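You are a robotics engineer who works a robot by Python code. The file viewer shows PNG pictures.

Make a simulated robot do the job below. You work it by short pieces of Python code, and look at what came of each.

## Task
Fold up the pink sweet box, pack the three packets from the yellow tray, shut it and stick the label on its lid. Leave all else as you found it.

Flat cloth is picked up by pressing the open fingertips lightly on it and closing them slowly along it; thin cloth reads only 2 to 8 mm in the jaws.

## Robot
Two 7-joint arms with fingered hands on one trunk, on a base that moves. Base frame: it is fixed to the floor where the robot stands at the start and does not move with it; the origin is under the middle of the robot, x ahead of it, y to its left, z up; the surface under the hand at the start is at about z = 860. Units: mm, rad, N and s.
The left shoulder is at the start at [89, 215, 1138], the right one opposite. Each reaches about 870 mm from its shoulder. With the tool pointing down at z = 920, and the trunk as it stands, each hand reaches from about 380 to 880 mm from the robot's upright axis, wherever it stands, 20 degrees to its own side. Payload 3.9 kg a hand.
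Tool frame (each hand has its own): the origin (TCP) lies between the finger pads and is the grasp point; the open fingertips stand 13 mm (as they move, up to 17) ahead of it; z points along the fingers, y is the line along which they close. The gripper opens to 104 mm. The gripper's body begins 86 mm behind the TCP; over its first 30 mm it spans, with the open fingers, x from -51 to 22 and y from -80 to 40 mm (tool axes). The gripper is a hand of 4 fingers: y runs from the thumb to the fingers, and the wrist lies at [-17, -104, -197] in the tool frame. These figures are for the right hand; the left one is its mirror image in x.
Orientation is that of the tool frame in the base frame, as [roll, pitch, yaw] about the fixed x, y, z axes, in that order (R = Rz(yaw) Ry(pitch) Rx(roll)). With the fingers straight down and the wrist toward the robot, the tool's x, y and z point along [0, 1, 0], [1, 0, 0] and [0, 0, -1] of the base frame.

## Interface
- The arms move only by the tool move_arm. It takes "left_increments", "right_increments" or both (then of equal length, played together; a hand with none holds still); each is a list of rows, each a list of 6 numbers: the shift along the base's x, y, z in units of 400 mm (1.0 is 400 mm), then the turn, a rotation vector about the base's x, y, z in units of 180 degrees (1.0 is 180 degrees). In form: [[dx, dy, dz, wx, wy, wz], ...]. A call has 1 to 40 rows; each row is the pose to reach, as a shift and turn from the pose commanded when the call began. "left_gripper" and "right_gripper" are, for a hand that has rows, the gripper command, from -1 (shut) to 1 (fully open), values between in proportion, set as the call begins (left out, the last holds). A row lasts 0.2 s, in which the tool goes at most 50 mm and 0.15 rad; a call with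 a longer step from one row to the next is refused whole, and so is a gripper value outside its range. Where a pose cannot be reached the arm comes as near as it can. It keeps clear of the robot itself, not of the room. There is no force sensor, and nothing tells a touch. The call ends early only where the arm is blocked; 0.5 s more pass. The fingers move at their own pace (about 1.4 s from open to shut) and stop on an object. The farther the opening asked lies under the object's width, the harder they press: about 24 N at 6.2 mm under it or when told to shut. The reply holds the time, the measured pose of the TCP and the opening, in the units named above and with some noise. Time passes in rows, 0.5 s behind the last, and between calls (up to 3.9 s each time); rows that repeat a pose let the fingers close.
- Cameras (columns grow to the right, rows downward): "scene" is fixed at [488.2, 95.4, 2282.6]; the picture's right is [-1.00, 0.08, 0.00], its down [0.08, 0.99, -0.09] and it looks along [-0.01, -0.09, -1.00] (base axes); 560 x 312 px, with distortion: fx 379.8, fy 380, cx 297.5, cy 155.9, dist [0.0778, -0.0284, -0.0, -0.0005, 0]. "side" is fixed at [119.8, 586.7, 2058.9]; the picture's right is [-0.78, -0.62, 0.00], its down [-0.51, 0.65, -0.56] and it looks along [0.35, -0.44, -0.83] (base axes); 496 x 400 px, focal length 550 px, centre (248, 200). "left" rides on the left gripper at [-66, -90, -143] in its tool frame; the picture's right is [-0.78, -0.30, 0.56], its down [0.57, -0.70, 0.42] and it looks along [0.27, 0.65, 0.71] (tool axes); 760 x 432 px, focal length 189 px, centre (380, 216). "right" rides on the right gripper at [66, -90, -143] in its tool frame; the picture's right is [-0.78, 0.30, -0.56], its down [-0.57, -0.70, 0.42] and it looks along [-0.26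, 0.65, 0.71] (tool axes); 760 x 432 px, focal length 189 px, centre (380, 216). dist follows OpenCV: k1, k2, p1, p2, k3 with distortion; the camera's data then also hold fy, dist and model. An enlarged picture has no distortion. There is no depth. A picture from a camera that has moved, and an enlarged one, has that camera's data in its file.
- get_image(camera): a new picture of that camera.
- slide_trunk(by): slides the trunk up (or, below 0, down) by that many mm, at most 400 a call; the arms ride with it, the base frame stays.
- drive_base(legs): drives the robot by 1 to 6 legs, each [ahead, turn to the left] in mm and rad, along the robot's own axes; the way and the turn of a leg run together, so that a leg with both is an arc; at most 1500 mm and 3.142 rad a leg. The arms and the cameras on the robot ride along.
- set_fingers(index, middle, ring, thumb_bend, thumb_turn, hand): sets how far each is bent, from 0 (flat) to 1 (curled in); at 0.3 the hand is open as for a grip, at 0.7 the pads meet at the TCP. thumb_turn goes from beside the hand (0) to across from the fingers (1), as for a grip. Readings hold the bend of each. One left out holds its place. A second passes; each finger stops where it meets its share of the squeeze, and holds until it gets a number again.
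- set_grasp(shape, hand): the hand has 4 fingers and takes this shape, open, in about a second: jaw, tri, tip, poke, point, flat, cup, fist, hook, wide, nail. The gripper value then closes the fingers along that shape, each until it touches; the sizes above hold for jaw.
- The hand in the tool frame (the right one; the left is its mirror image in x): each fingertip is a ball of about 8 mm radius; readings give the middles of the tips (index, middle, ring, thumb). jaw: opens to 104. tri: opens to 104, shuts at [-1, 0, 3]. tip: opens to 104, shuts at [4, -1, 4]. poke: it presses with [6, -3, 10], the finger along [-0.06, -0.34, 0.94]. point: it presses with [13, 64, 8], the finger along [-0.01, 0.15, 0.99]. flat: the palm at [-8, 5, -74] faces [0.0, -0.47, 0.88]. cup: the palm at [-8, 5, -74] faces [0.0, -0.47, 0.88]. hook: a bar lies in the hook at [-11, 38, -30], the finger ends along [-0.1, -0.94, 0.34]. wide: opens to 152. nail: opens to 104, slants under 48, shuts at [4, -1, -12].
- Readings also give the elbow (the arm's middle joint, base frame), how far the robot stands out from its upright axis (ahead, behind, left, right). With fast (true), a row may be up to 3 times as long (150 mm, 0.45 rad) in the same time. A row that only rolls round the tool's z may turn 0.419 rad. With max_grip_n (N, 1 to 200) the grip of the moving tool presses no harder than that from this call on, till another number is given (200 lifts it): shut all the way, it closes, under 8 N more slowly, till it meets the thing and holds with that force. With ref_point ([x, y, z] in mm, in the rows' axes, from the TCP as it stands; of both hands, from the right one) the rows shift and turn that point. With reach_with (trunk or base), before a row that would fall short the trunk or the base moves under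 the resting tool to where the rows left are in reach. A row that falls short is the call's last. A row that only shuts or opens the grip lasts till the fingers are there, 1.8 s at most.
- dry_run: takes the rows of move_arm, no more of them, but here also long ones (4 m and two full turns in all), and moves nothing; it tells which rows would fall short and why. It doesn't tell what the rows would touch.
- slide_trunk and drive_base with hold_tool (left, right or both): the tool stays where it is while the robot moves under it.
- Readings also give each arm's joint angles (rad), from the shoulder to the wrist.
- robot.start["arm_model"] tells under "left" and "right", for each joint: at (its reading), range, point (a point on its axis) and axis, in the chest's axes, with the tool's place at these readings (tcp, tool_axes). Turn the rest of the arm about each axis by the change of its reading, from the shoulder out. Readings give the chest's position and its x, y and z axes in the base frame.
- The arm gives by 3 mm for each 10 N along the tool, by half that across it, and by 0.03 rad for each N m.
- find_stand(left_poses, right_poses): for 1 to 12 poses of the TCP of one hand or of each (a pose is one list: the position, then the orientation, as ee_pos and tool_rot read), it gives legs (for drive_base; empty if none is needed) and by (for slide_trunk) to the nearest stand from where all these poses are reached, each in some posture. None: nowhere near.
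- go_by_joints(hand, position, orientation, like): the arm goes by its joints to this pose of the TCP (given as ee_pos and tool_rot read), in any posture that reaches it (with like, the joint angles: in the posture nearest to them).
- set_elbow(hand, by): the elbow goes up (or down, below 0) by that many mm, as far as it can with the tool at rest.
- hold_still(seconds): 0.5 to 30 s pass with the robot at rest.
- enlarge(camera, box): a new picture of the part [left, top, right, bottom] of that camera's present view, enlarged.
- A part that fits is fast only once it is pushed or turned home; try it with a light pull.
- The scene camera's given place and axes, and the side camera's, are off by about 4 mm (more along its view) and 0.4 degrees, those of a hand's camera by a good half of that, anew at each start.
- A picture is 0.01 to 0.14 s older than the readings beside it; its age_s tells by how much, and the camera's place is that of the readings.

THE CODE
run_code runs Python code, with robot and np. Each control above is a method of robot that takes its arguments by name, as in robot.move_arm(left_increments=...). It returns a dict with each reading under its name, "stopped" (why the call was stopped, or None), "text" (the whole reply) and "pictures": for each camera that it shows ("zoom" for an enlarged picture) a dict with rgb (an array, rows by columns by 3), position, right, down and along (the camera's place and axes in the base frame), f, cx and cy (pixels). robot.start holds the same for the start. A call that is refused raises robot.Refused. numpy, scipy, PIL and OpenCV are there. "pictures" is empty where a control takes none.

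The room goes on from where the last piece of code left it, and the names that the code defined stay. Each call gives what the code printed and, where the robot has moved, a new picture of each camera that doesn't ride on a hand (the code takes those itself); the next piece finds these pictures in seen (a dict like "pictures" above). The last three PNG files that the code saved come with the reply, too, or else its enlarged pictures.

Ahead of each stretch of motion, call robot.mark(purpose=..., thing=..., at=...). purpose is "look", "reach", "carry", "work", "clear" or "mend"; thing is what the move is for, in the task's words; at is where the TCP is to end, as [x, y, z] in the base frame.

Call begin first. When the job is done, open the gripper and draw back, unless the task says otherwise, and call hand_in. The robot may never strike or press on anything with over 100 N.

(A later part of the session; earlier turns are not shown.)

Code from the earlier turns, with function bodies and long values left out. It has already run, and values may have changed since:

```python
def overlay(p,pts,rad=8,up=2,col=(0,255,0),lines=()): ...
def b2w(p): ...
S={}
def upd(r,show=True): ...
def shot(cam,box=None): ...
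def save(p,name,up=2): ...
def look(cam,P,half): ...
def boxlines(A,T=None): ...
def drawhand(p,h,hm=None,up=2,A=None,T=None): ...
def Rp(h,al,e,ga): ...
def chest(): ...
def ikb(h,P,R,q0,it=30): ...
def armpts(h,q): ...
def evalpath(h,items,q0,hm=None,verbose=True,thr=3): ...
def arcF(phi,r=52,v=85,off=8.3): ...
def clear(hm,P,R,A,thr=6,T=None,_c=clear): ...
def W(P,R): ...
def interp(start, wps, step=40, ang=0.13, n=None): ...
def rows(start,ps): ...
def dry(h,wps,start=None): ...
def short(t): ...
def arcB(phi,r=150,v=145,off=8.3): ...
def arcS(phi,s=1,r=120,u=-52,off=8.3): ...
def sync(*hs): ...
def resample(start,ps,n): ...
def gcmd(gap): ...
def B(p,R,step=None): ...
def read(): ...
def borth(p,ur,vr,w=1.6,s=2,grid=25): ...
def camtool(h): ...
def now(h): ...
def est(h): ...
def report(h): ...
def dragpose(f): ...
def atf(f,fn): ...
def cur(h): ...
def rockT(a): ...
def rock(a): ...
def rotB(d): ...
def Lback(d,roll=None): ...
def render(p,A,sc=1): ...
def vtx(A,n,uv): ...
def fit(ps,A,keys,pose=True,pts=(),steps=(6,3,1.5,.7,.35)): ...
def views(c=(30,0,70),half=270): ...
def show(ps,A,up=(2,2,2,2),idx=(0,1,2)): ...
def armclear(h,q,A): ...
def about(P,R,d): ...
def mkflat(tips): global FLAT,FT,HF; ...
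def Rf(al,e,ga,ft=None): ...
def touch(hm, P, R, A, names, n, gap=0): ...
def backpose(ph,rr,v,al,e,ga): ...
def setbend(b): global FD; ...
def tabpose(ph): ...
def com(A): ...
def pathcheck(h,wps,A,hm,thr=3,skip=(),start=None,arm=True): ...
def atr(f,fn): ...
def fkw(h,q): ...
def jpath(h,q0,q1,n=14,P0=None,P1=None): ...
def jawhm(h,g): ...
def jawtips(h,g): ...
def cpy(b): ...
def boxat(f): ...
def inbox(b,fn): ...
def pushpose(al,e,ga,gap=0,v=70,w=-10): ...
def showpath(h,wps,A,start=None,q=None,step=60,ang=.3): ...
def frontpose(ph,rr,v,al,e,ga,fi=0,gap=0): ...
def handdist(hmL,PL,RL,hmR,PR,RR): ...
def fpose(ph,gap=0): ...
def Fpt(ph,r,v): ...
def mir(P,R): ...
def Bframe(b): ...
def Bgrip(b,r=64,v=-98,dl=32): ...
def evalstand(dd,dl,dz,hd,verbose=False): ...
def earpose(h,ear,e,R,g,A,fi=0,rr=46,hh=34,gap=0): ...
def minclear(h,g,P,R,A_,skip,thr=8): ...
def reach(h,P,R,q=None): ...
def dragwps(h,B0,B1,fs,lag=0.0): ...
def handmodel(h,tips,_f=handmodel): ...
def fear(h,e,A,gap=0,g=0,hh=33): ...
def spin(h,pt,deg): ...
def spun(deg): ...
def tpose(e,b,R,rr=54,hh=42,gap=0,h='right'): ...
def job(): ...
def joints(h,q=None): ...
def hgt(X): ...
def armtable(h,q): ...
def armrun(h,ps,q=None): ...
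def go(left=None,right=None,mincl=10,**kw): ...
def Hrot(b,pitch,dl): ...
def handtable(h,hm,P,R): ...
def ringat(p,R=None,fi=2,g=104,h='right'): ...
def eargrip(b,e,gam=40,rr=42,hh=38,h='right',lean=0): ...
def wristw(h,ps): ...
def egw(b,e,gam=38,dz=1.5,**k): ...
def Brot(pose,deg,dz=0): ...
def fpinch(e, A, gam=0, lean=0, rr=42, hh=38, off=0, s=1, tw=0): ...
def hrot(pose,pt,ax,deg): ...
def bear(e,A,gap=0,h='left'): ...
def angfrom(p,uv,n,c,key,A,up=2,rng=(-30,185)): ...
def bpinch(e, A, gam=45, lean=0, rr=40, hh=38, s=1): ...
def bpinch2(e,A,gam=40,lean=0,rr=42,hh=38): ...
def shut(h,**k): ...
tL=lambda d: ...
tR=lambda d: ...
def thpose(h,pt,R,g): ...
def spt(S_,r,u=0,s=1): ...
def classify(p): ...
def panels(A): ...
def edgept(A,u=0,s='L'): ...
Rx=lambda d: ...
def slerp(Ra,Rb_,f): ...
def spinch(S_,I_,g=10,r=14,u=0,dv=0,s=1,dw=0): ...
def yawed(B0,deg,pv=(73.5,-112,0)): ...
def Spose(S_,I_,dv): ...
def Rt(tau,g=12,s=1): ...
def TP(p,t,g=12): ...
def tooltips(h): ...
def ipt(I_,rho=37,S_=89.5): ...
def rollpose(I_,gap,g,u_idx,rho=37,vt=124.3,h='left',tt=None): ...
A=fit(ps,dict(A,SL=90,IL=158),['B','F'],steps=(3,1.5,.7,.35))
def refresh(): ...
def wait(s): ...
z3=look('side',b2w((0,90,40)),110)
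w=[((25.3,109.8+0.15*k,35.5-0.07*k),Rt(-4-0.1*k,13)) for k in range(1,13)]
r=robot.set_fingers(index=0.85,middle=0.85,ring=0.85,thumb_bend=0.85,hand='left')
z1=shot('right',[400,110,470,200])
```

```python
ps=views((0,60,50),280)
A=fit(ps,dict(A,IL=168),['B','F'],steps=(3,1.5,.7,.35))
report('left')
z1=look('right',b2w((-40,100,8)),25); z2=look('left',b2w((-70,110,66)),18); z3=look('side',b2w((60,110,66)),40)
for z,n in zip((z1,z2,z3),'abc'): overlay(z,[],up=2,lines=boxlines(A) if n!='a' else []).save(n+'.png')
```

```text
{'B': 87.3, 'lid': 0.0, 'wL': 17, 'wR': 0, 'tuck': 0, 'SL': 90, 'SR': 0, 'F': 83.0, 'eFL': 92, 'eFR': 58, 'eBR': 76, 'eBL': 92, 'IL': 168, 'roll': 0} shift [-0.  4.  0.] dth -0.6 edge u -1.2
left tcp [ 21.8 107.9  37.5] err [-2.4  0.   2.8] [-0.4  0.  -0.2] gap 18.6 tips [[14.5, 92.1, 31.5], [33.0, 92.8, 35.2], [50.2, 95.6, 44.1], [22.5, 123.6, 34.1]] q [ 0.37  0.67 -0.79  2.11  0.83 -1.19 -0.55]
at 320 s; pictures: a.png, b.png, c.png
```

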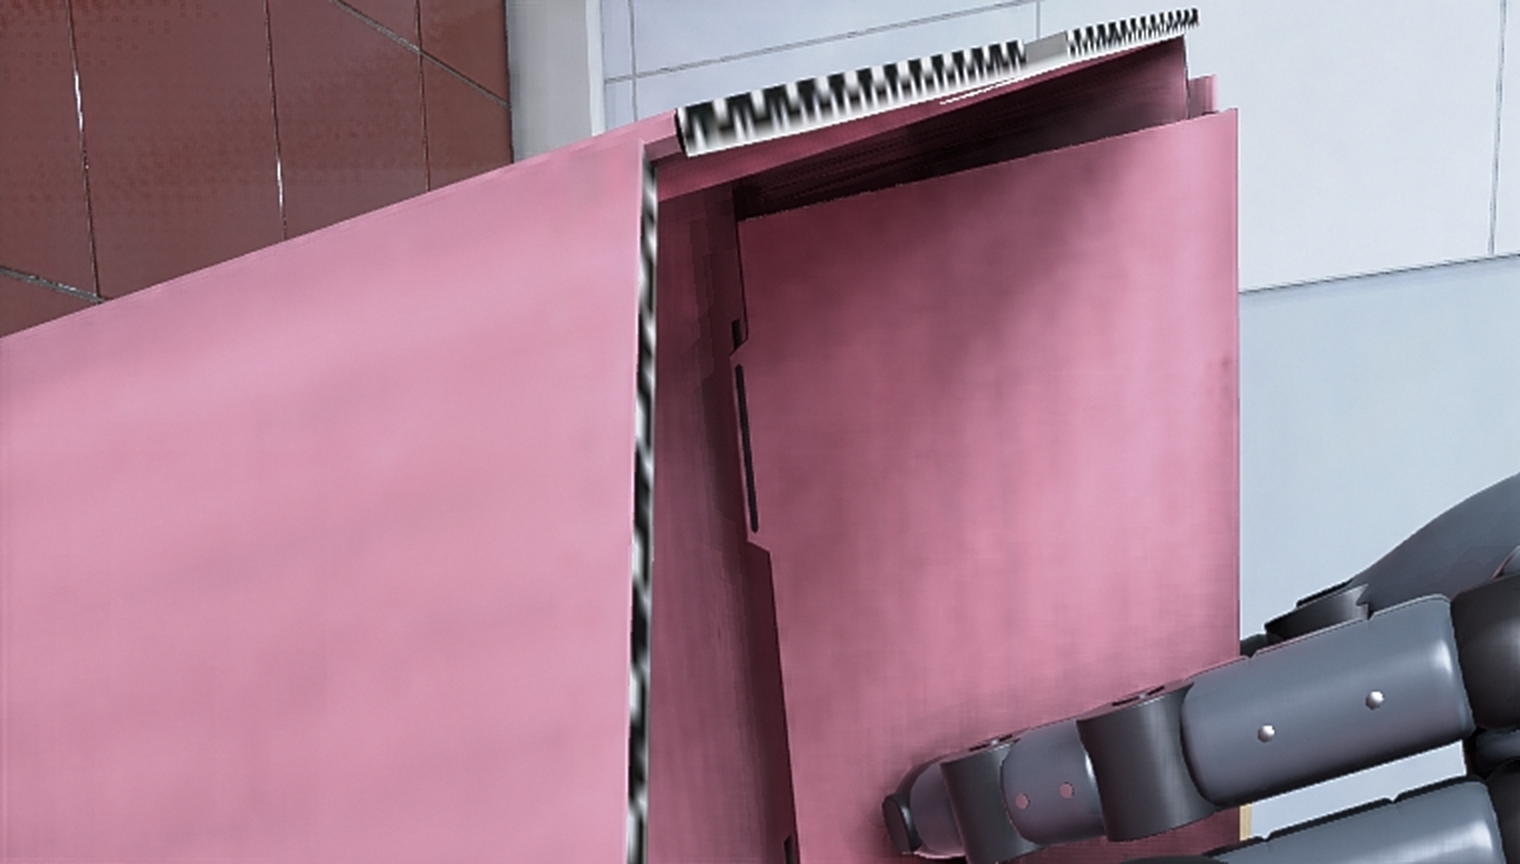

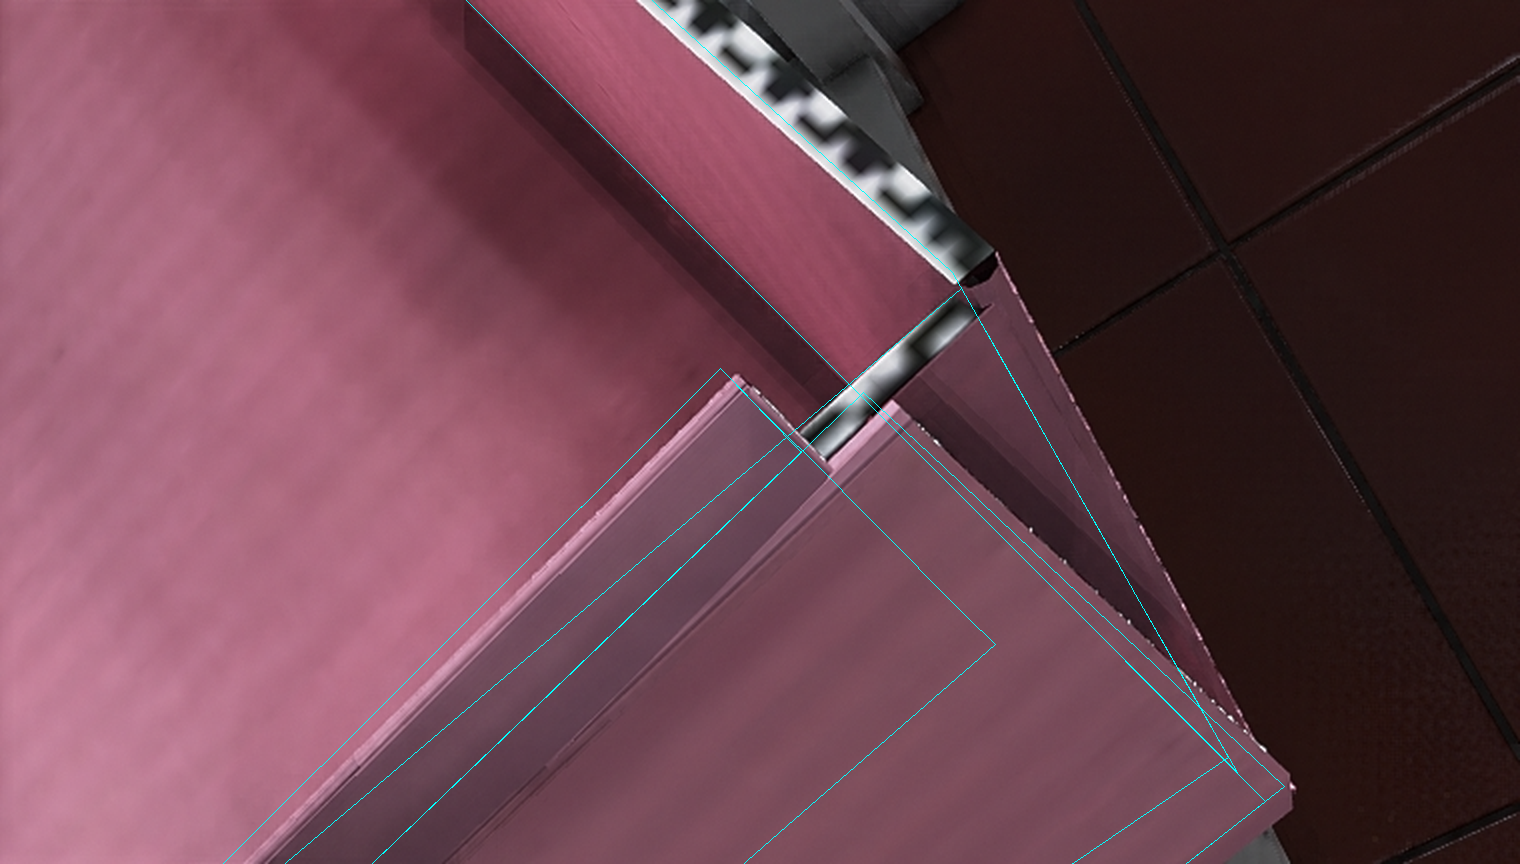

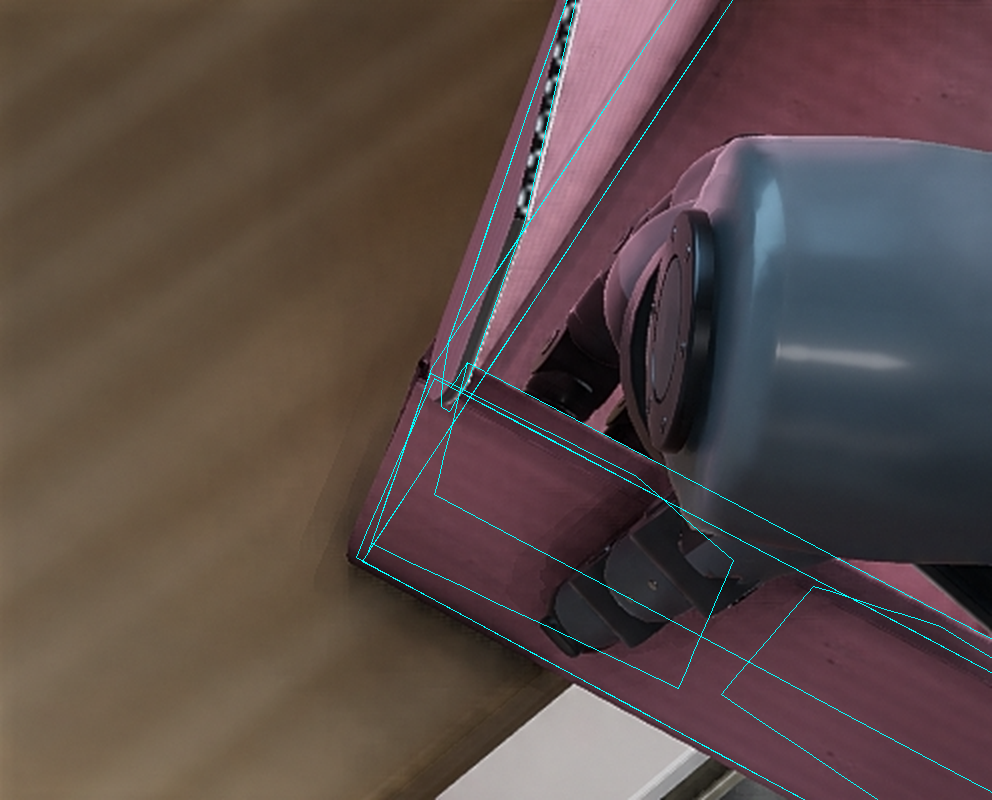

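```python
for gap,I_ in ((22,163),(16,169),(8,179)):
  for tau,g,wz in ((-6,2,17),(-3,2,17),(0,2,16),(3,2,16)):
    R=Rt(tau,g); tt=jawtips('left',gap); P=np.array([15,124,0.])-R@tt[3]; P[2]=wz
    print(gap,tau,P.round(1),(P+tt@R.T)[:,2].round(),clear(jawhm('left',gap),P,R,dict(A,IL=I_),4))
```

```text
22 -6 [ 14.9 104.   17. ] [10. 11. 16. 16.] {'index3-base': 1.1, 'middle3-base': 1.8, 'ring-wL': -1.8, 'th1-SL': -1.2, 'th2-SL': 3.8, 'th3-SL': -0.1, 'th1-stL': -1.2, 'index3-IL': -4.6, 'middle3-IL': -4.5, 'ring3-IL': -2.6, 'middle3-table': 3.6}
22 -3 [ 14.9 104.1  17. ] [11. 12. 17. 15.] {'index3-base': 2.0, 'middle3-base': 2.7, 'ring-wL': -3.1, 'th1-SL': 1.5, 'th3-SL': -0.1, 'th1-stL': 1.5, 'index3-IL': -4.1, 'middle3-IL': -4.0, 'ring3-IL': -2.4}
22 0 [ 14.9 104.2  16. ] [11. 12. 17. 13.] {'index3-base': 2.0, 'middle3-base': 2.7, 'palm-wL': 3.6, 'ring-wL': -3.0, 'th3-SL': -0.1, 'index3-IL': -4.0, 'middle3-IL': -3.9, 'ring3-IL': -2.5}
22 3 [ 14.9 104.4  16. ] [12. 13. 18. 12.] {'index3-base': 3.0, 'middle3-base': 3.7, 'palm-wL': 1.7, 'ring-wL': -1.3, 'th3-SL': -0.1, 'index3-IL': -3.6, 'middle3-IL': -3.6, 'ring3-IL': -2.4}
16 -6 [ 14.9 106.9  17. ] [11. 12. 16. 16.] {'index3-base': 1.5, 'middle3-base': 2.1, 'ring-wL': -2.3, 'th1-SL': -0.8, 'th2-SL': 3.3, 'th3-SL': -0.1, 'th1-stL': -0.8, 'index3-IL': -3.6, 'middle3-IL': -3.5, 'ring3-IL': -2.1, 'middle3-table': 3.9}
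16 -3 [ 14.9 107.   17. ] [12. 12. 17. 15.] {'index3-base': 2.3, 'middle3-base': 3.0, 'ring-wL': -3.1, 'th1-SL': 2.0, 'th3-SL': -0.1, 'th1-stL': 2.0, 'index3-IL': -3.2, 'middle3-IL': -3.2, 'ring3-IL': -2.0}
16 0 [ 14.9 107.1  16. ] [12. 12. 17. 13.] {'index3-base': 2.1, 'middle3-base': 2.8, 'palm-wL': 2.7, 'ring-wL': -2.4, 'th3-SL': -0.1, 'index3-IL': -3.1, 'middle3-IL': -3.1, 'ring3-IL': -2.1}
16 3 [ 14.9 107.3  16. ] [12. 13. 17. 12.] {'index3-base': 3.0, 'middle3-base': 3.6, 'palm-wL': 0.9, 'ring-wL': -0.2, 'th3-SL': -0.1, 'index3-IL': -2.9, 'middle3-IL': -2.9, 'ring3-IL': -2.2}
8 -6 [ 14.9 110.8  17. ] [11. 12. 17. 15.] {'index3-base': 2.0, 'middle3-base': 2.7, 'index3-eBL': 1.9, 'middle3-eBL': 2.6, 'ring3-eBL': 3.8, 'th1-eBL': 3.0, 'ring-wL': -2.9, 'th1-SL': -3.6, 'th2-SL': 0.0, 'th3-SL': -0.1, 'th1-stL': -3.0, 'th2-stL': 3.5, 'index3-IL': -0.8, 'middle3-IL': -0.8, 'ring3-IL': -0.2, 'th1-IL': 3.5}
8 -3 [ 14.9 110.9  17. ] [12. 13. 17. 15.] {'index3-base': 2.6, 'middle3-base': 3.3, 'index3-eBL': 2.1, 'middle3-eBL': 2.7, 'ring3-eBL': 3.7, 'palm-wL': 3.5, 'ring-wL': -2.9, 'th1-SL': -1.0, 'th2-SL': 1.2, 'th3-SL': -0.1, 'th1-stL': -0.2, 'index3-IL': -0.6, 'middle3-IL': -0.6, 'ring3-IL': -0.2}
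8 0 [ 14.9 111.1  16. ] [12. 12. 17. 13.] {'index3-base': 2.2, 'middle3-base': 2.9, 'index3-eBL': 2.2, 'middle3-eBL': 2.8, 'ring3-eBL': 3.5, 'palm-wL': 1.6, 'ring-wL': -1.4, 'th1-SL': 1.7, 'th2-SL': 2.4, 'th3-SL': -0.1, 'th1-stL': 2.9, 'index3-IL': -0.5, 'middle3-IL': -0.5, 'ring3-IL': -0.4}
8 3 [ 14.9 111.2  16. ] [12. 13. 17. 12.] {'index3-base': 2.9, 'middle3-base': 3.5, 'index3-eBL': 2.2, 'middle3-eBL': 2.8, 'ring3-eBL': 3.3, 'palm-wL': 0.3, 'ring-wL': 1.5, 'th2-SL': 3.6, 'th3-SL': -0.1, 'index3-IL': -0.4, 'middle3-IL': -0.5, 'ring3-IL': -0.6}
at 320 s; pictures: none, as the robot has not moved
```

```python
P0,R0=cur('left'); print(P0, clear(jawhm('left',18),np.array([21,106,18.]),Rt(-3,9),A,6))
e=np.array([-2,1,0.5])
w=[((21.5,105,36.5),Rt(-4.5,12)),((21.5,103.3,35),Rt(-4,11.5)),((21.3,103,29),Rt(-4,10.5)),((21,103,23),Rt(-3.5,9.5)),((21,103.3,17.5),Rt(-3,9))]
robot.mark(purpose='work',thing='tabs of the left inner wall',at=b2w((21,111,18)).tolist())
go(left=[B(np.array(p)-e,R) for p,R in w],lg=26)
w=[((21,104.3+k,17.8),Rt(-3,9)) for k in range(5)]
go(left=[B(np.array(p)-e,R) for p,R in w],lg=0)
print(S['left_bend'])
z1=shot('right',[400,110,470,200]); save(z1,'a.png',2)
```

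```text
[ 24.21 107.85  34.66] {'index3-base': 2.3, 'middle3-base': 5.2, 'th3-eBL': 4.7, 'th1-SL': 2.0, 'th2-SL': 4.6, 'th3-SL': -0.1, 'th1-stL': 2.0, 'index3-IL': -2.4, 'middle3-IL': -1.7, 'ring3-IL': 0.2}
left arm over table 171 margin 0.43
t 321.7 rows 5
left tcp [ 21.9 103.1  16.2] err [-1.1  0.8 -0.8] [-0.1 -0.2 -0.2] gap 35.2 tips [[13.4, 75.3, 9.6], [32.7, 76.5, 12.3], [52.0, 80.1, 20.1], [22.8, 125.5, 14.8]] q [ 0.37  0.65 -0.79  2.03  0.91 -1.16 -0.59]
left arm over table 172 margin 0.48
t 323.2 rows 5
left tcp [ 21.4 109.5  17.6] err [-1.6  2.2  0.3] [-0.1 -0.1 -0.2] gap 15.5 tips [[13.9, 96.4, 12.1], [32.1, 96.0, 15.6], [52.2, 94.5, 21.4], [21.6, 116.0, 18.1]] q [ 0.36  0.66 -0.78  2.04  0.92 -1.16 -0.6 ]
[0.67, 0.66, 0.66, 0.66, 1.0]
at 323 s; pictures: scene, side, a.png
```

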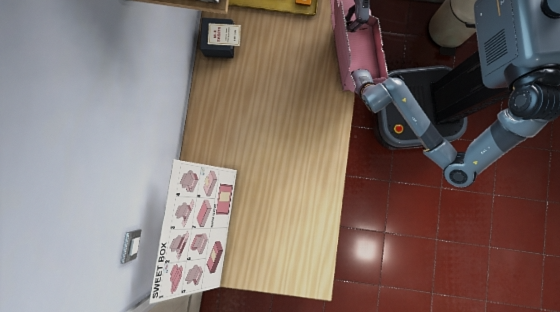

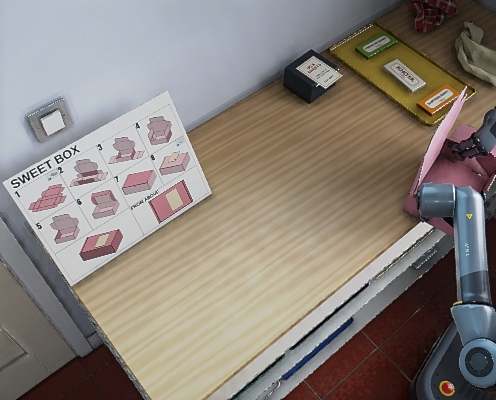

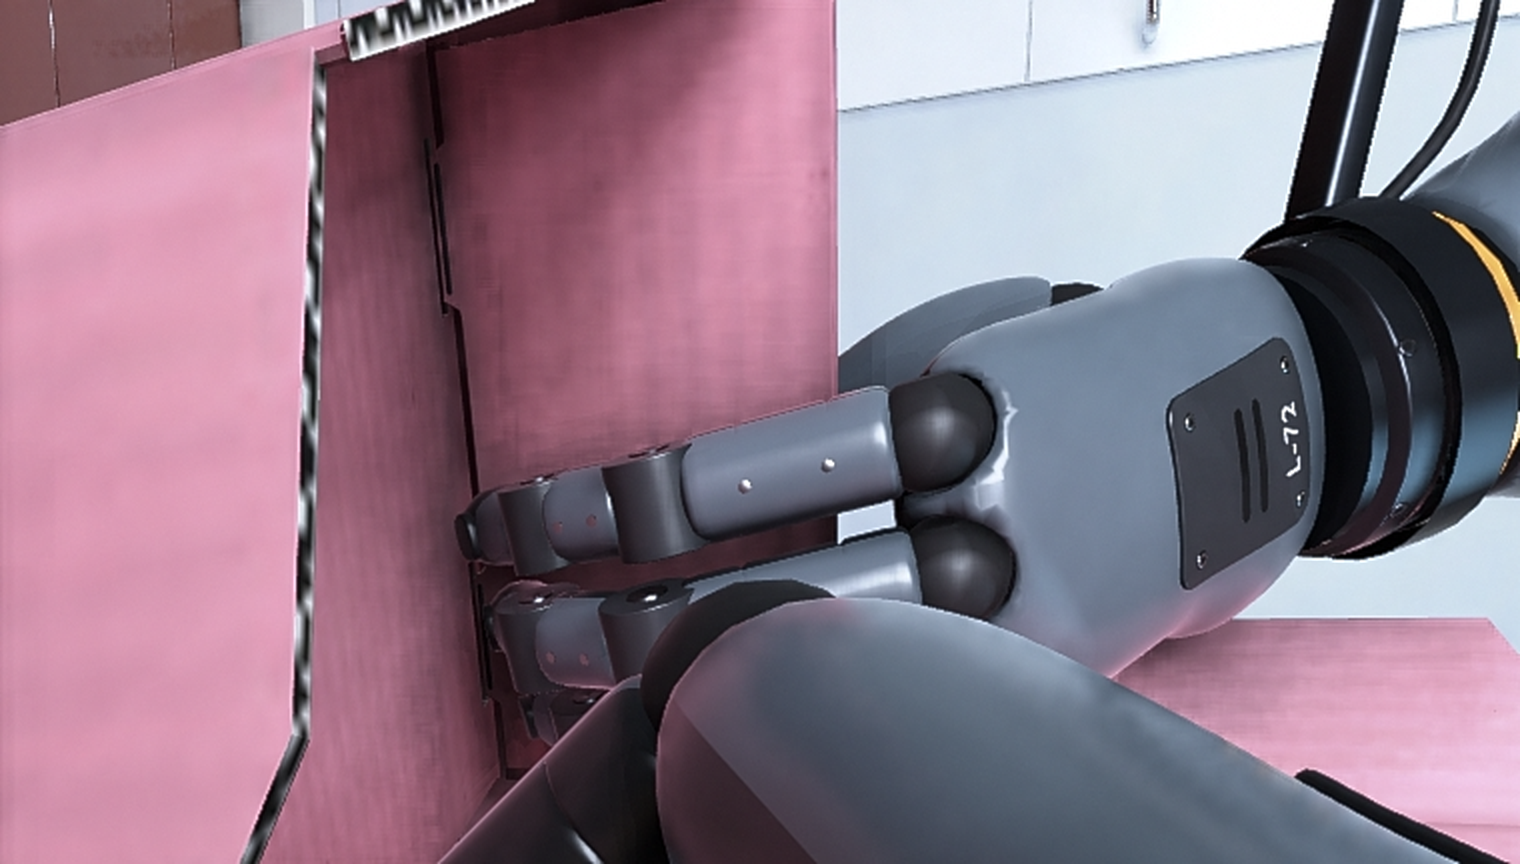

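```python
ps=views((0,60,50),280)
A=fit(ps,dict(A,IL=180),['B','F','SL','roll'],steps=(3,1.5,.7,.35))
report('left'); report('right')
z1=look('right',b2w((-20,105,8)),25); z2=look('left',b2w((-70,110,60)),30); z3=look('scene',b2w((0,90,50)),110)
for z,n in zip((z1,z2,z3),'abc'): overlay(z,[],up=2,lines=boxlines(A) if n!='a' else []).save(n+'.png')
```

```text
{'B': 88.0, 'lid': 0.0, 'wL': 17, 'wR': 0, 'tuck': 0, 'SL': 91.4, 'SR': 0, 'F': 84.3, 'eFL': 92, 'eFR': 58, 'eBR': 76, 'eBL': 92, 'IL': 180, 'roll': 1.1} shift [ 0.5 -4.2  0. ] dth 0.74 edge u -2.7
left tcp [ 22.4 113.4  17.6] err [-1.5  2.2  0.3] [-0.1 -0.1 -0.2] gap 15.5 tips [[14.8, 100.4, 12.1], [32.9, 99.8, 15.6], [53.0, 98.1, 21.4], [22.7, 119.9, 18.1]] q [ 0.36  0.66 -0.78  2.04  0.92 -1.16 -0.6 ]
right tcp [  32.9 -119.5   38.3] err [-1.4 -0.2 -0.3] [-0.1  0.1 -0.4] gap 0.0 tips [[28.8, -115.9, 30.2], [41.3, -112.2, 43.4], [54.0, -110.1, 57.9], [37.2, -128.4, 36.3]] q [ 0.36  1.39 -1.    1.84 -0.78  0.46  0.7 ]
at 323 s; pictures: a.png, b.png, c.png
```

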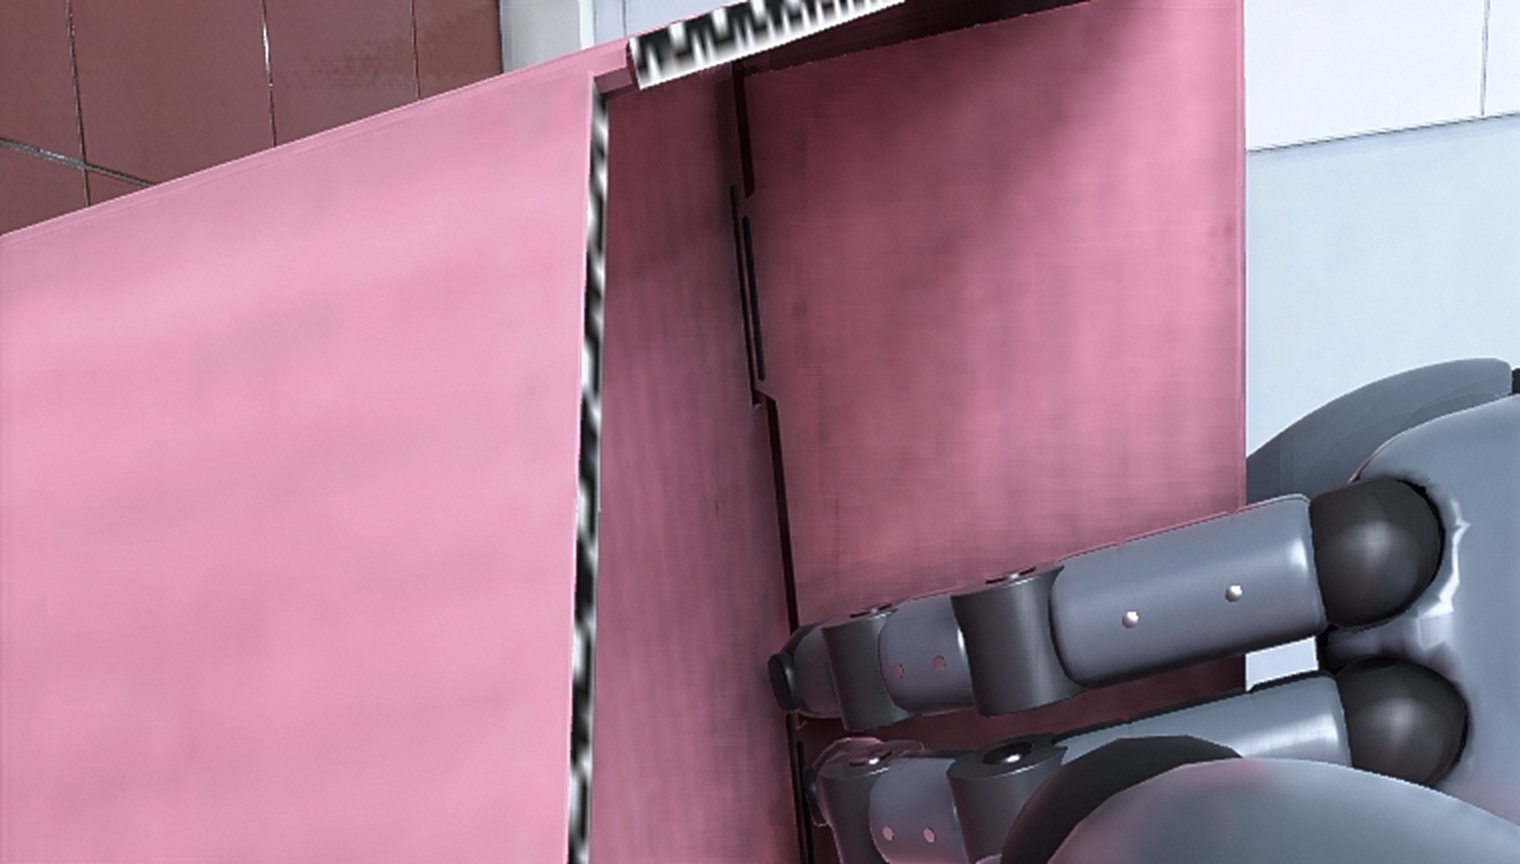

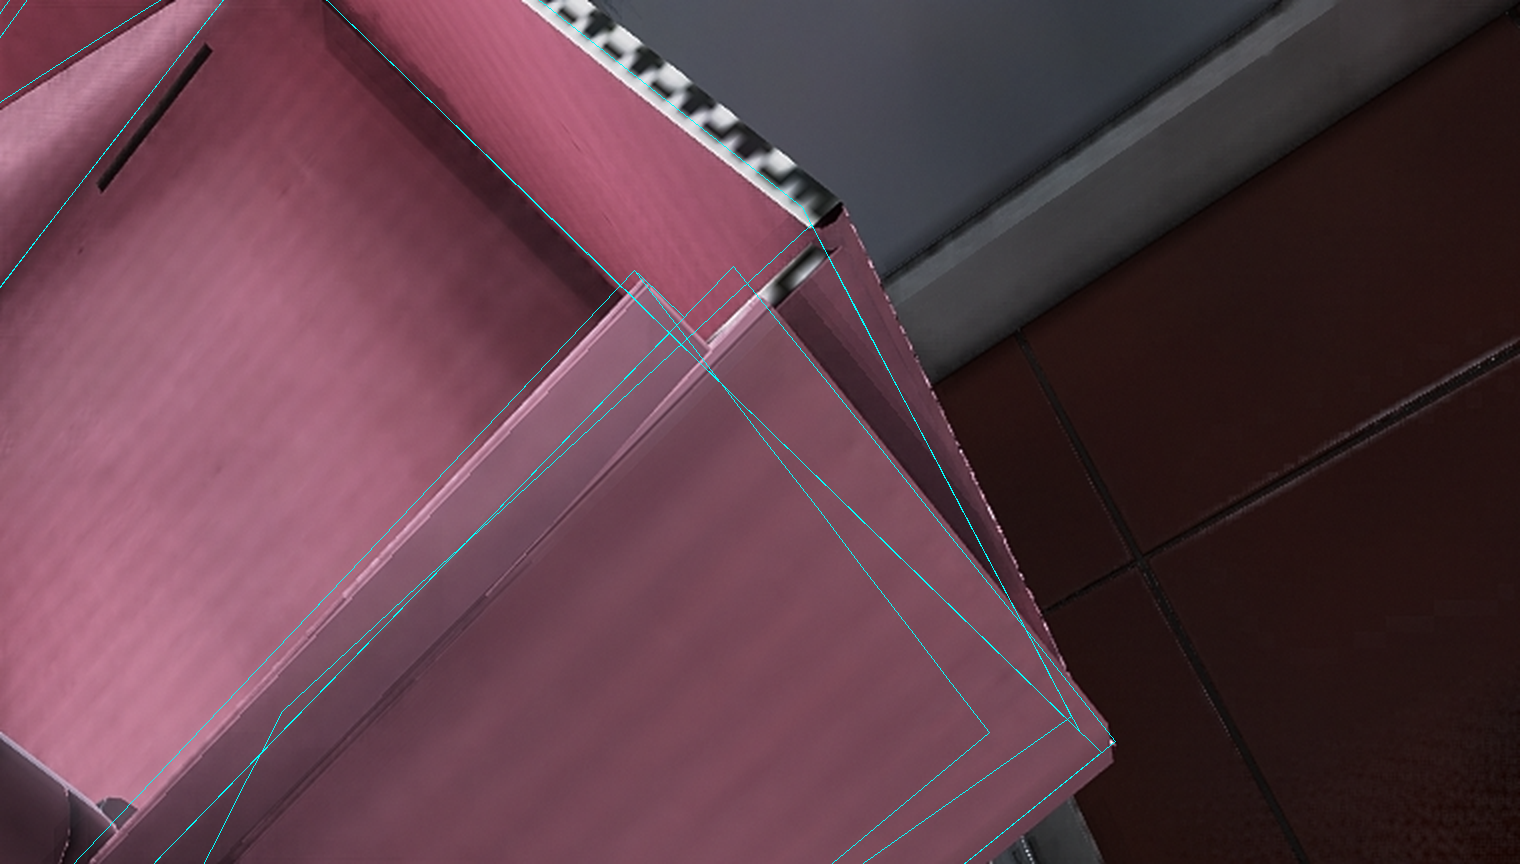

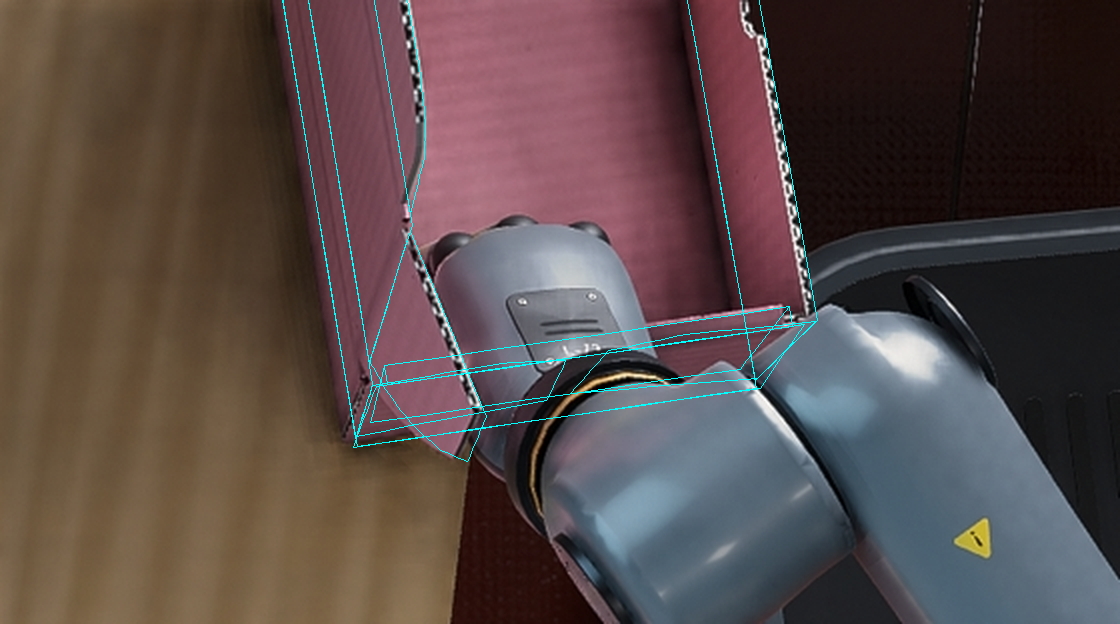

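```python
P0,R0=cur('left')
w=[(P0+[0,1.5,-1],Rx(1)@R0),(P0+[0,3,-2.2],Rx(2.2)@R0),(P0+[0,3.5,-3.5],Rx(3)@R0)]
go(left=[B(*p) for p in w])
z1=look('right',b2w((-20,105,8)),25); save(z1,'a.png',2)
```

```text
left arm over table 172 margin 0.48
t 324.2 rows 3
left tcp [ 22.3 115.5  15.2] err [-1.7  0.8  1.4] [-0.5  0.2 -0.5] gap 10.7 tips [[14.8, 103.9, 9.9], [33.0, 102.0, 12.4], [52.5, 102.7, 18.3], [22.3, 122.7, 15.0]] q [ 0.39  0.66 -0.8   2.04  0.9  -1.19 -0.58]
at 324 s; pictures: scene, side, a.png
```

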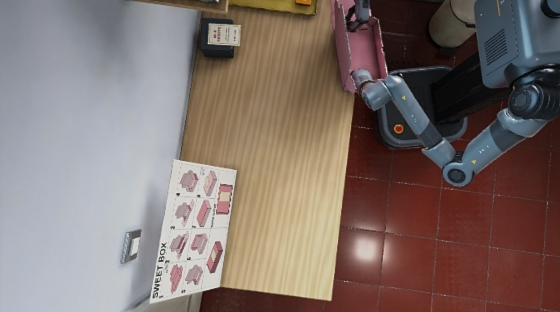

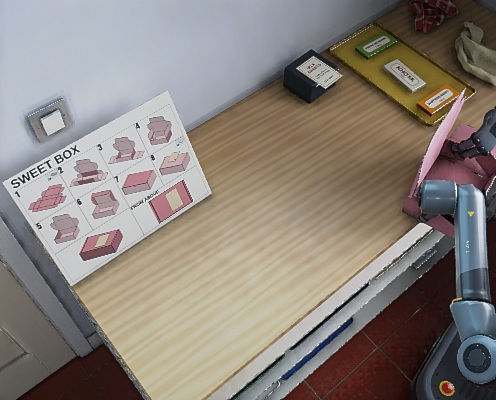

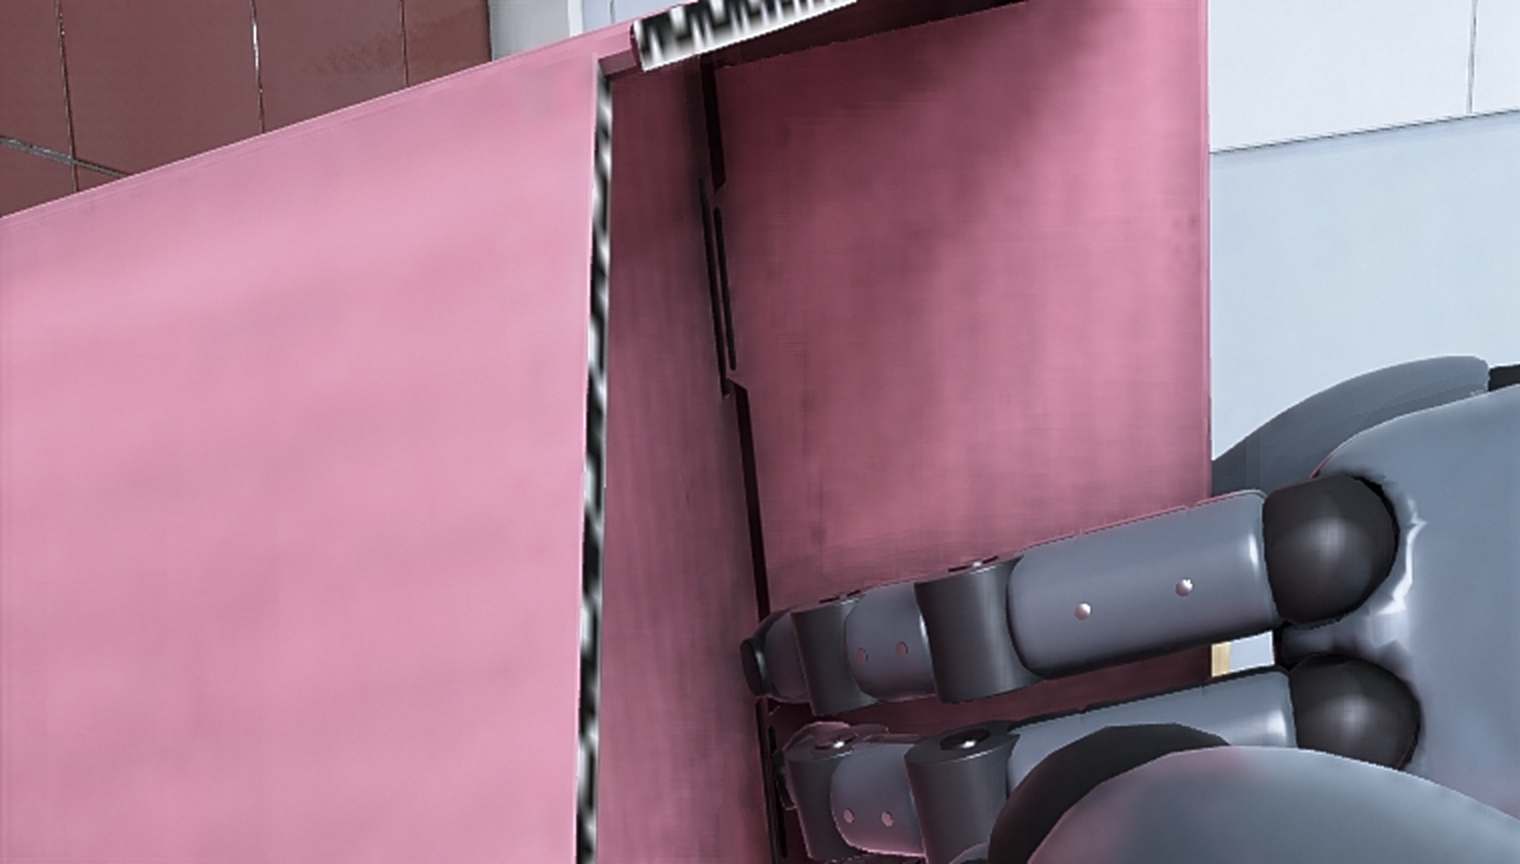

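```python
P0,R0=cur('left'); print(P0)
w=[(P0+[0,-1,1.5],R0),(P0+[0,-2.5,3.5],Rx(-1.5)@R0),(np.array([22,110,24.]),Rt(-2,9)),(np.array([20,110,31.]),Rt(0,9))]
go(left=[B(*p) for p in w],lg=26)
ps=views((0,60,50),280)
A=fit(ps,dict(A,IL=180,roll=0),['B','F','SL'],steps=(3,1.5,.7,.35))
report('left')
z1=look('right',b2w((-20,105,8)),25); z3=look('scene',b2w((0,90,50)),110)
for z,n in zip((z1,z3),'ab'): overlay(z,[],up=2,lines=boxlines(A) if n!='a' else []).save(n+'.png')
```

```text
[ 23.98 114.68  13.8 ]
left arm over table 174 margin 0.43
t 325.5 rows 4
left tcp [ 18.1 111.9  32.1] err [-1.9  1.9  1.1] [-0.1 -0.2 -0.1] gap 30.8 tips [[9.4, 85.7, 26.8], [29.4, 87.8, 30.6], [48.4, 90.4, 37.2], [18.7, 135.2, 29.2]] q [ 0.33  0.68 -0.74  2.09  0.95 -1.14 -0.59]
{'B': 88.0, 'lid': 0.0, 'wL': 17, 'wR': 0, 'tuck': 0, 'SL': 88.7, 'SR': 0, 'F': 83.9, 'eFL': 92, 'eFR': 58, 'eBR': 76, 'eBL': 92, 'IL': 180, 'roll': 0} shift [-0.5  2.2  0. ] dth -0.0 edge u -1.6
left tcp [ 18.5 109.7  32.1] err [-1.9  1.9  1.1] [-0.1 -0.2 -0.1] gap 30.8 tips [[9.8, 83.5, 26.7], [29.9, 85.5, 30.6], [48.9, 88.2, 37.2], [19.2, 133.0, 29.2]] q [ 0.33  0.68 -0.74  2.09  0.95 -1.14 -0.59]
at 326 s; pictures: scene, side, a.png, b.png
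```

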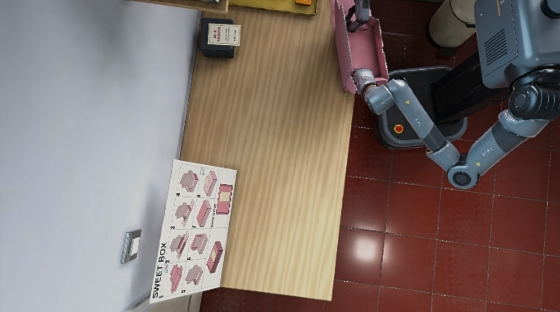

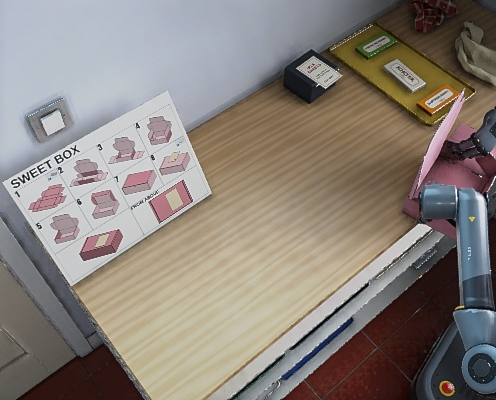

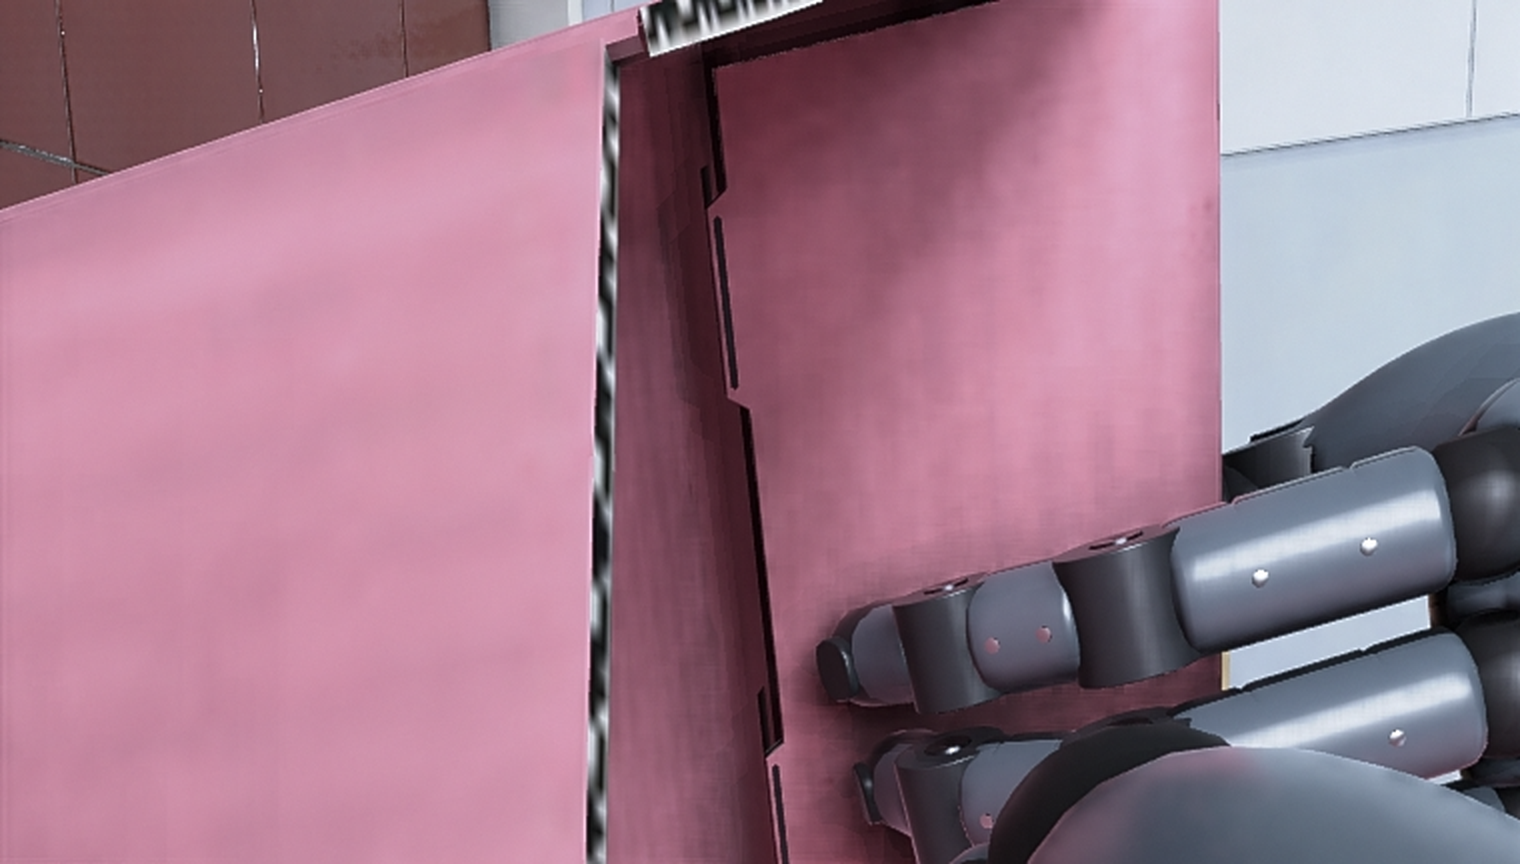

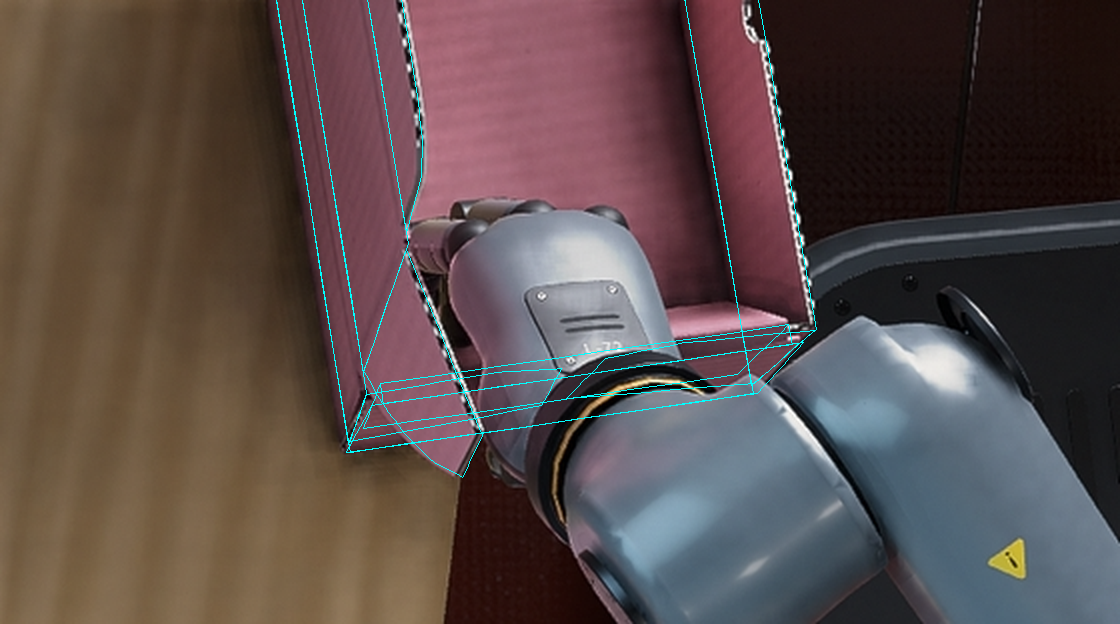

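```python
A.update(IL=160)
e=np.array([-1.8,1.7,0.5]); GRc=cur('right')
w=[((18,106,27),Rt(-1.5,9)),((17.5,104,22),Rt(-3,9)),((17,104,18.5),Rt(-3,9))]
robot.mark(purpose='work',thing='tabs of the left inner wall',at=b2w((17,112,18)).tolist())
go(left=[B(np.array(p)-e,R) for p,R in w],right=[B(*Brot(GRc,d)) for d in (0.7,1.4,2)])
w=[((17,105+1.5*k,18.3),Rt(-3,9)) for k in range(6)]
go(left=[B(np.array(p)-e,R) for p,R in w],lg=0)
ps=views((0,60,50),280)
A=fit(ps,dict(A,IL=180,roll=0,B=89),['B','F','SL','roll'],steps=(3,1.5,.7,.35))
report('left'); report('right')
z1=look('right',b2w((-40,105,36)),40); save(z1,'a.png',2)
```

```text
left arm over table 173 margin 0.45
right arm over table 83 margin 0.67
t 326.5 rows 3
left tcp [ 16.9 104.5  19.1] err [-1.9  2.2  1.1] [-0.   0.  -0.2] gap 27.5 tips [[8.8, 83.1, 12.2], [27.6, 83.1, 16.9], [47.3, 82.8, 22.9], [17.9, 126.8, 17.1]] q [ 0.36  0.65 -0.8   2.06  0.89 -1.16 -0.56]
right tcp [  32.7 -120.7   37.1] err [-0.8  0.8 -0.1] [ 0.2 -0.1 -0.4] gap 0.0 tips [[29.0, -117.1, 28.9], [40.7, -112.7, 42.5], [53.4, -109.9, 58.0], [37.5, -128.5, 35.6]] q [ 0.3   1.38 -0.96  1.85 -0.76  0.43  0.63]
left arm over table 172 margin 0.45
t 328.2 rows 6
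left tcp [ 16.7 111.8  18.6] err [-2.1  1.   0.8] [-0.4  0.1 -0.2] gap 13.9 tips [[8.9, 99.0, 13.4], [27.7, 98.2, 17.8], [46.7, 99.1, 23.4], [16.7, 118.3, 18.2]] q [ 0.35  0.68 -0.78  2.07  0.91 -1.16 -0.57]
{'B': 89.3, 'lid': 0.0, 'wL': 17, 'wR': 0, 'tuck': 0, 'SL': 91.3, 'SR': 0, 'F': 84.3, 'eFL': 92, 'eFR': 58, 'eBR': 76, 'eBL': 92, 'IL': 180, 'roll': 0.3} shift [-0.6 -4.1  0. ] dth 0.46 edge u -2.1
left tcp [ 18.3 115.7  18.5] err [-2.1  1.   0.7] [-0.4  0.1 -0.2] gap 13.9 tips [[10.4, 103.0, 13.4], [29.2, 102.1, 17.7], [48.2, 102.8, 23.4], [18.3, 122.2, 18.2]] q [ 0.35  0.68 -0.78  2.07  0.91 -1.16 -0.57]
right tcp [  31.6 -118.2   36.5] err [-1.6 -0.5 -0.7] [ 0.2 -0.1 -0.5] gap 0.0 tips [[27.9, -114.5, 28.3], [40.3, -110.7, 42.5], [51.5, -109.2, 57.4], [35.5, -126.8, 34.9]] q [ 0.3   1.38 -0.96  1.85 -0.76  0.43  0.63]
at 328 s; pictures: scene, side, a.png
```

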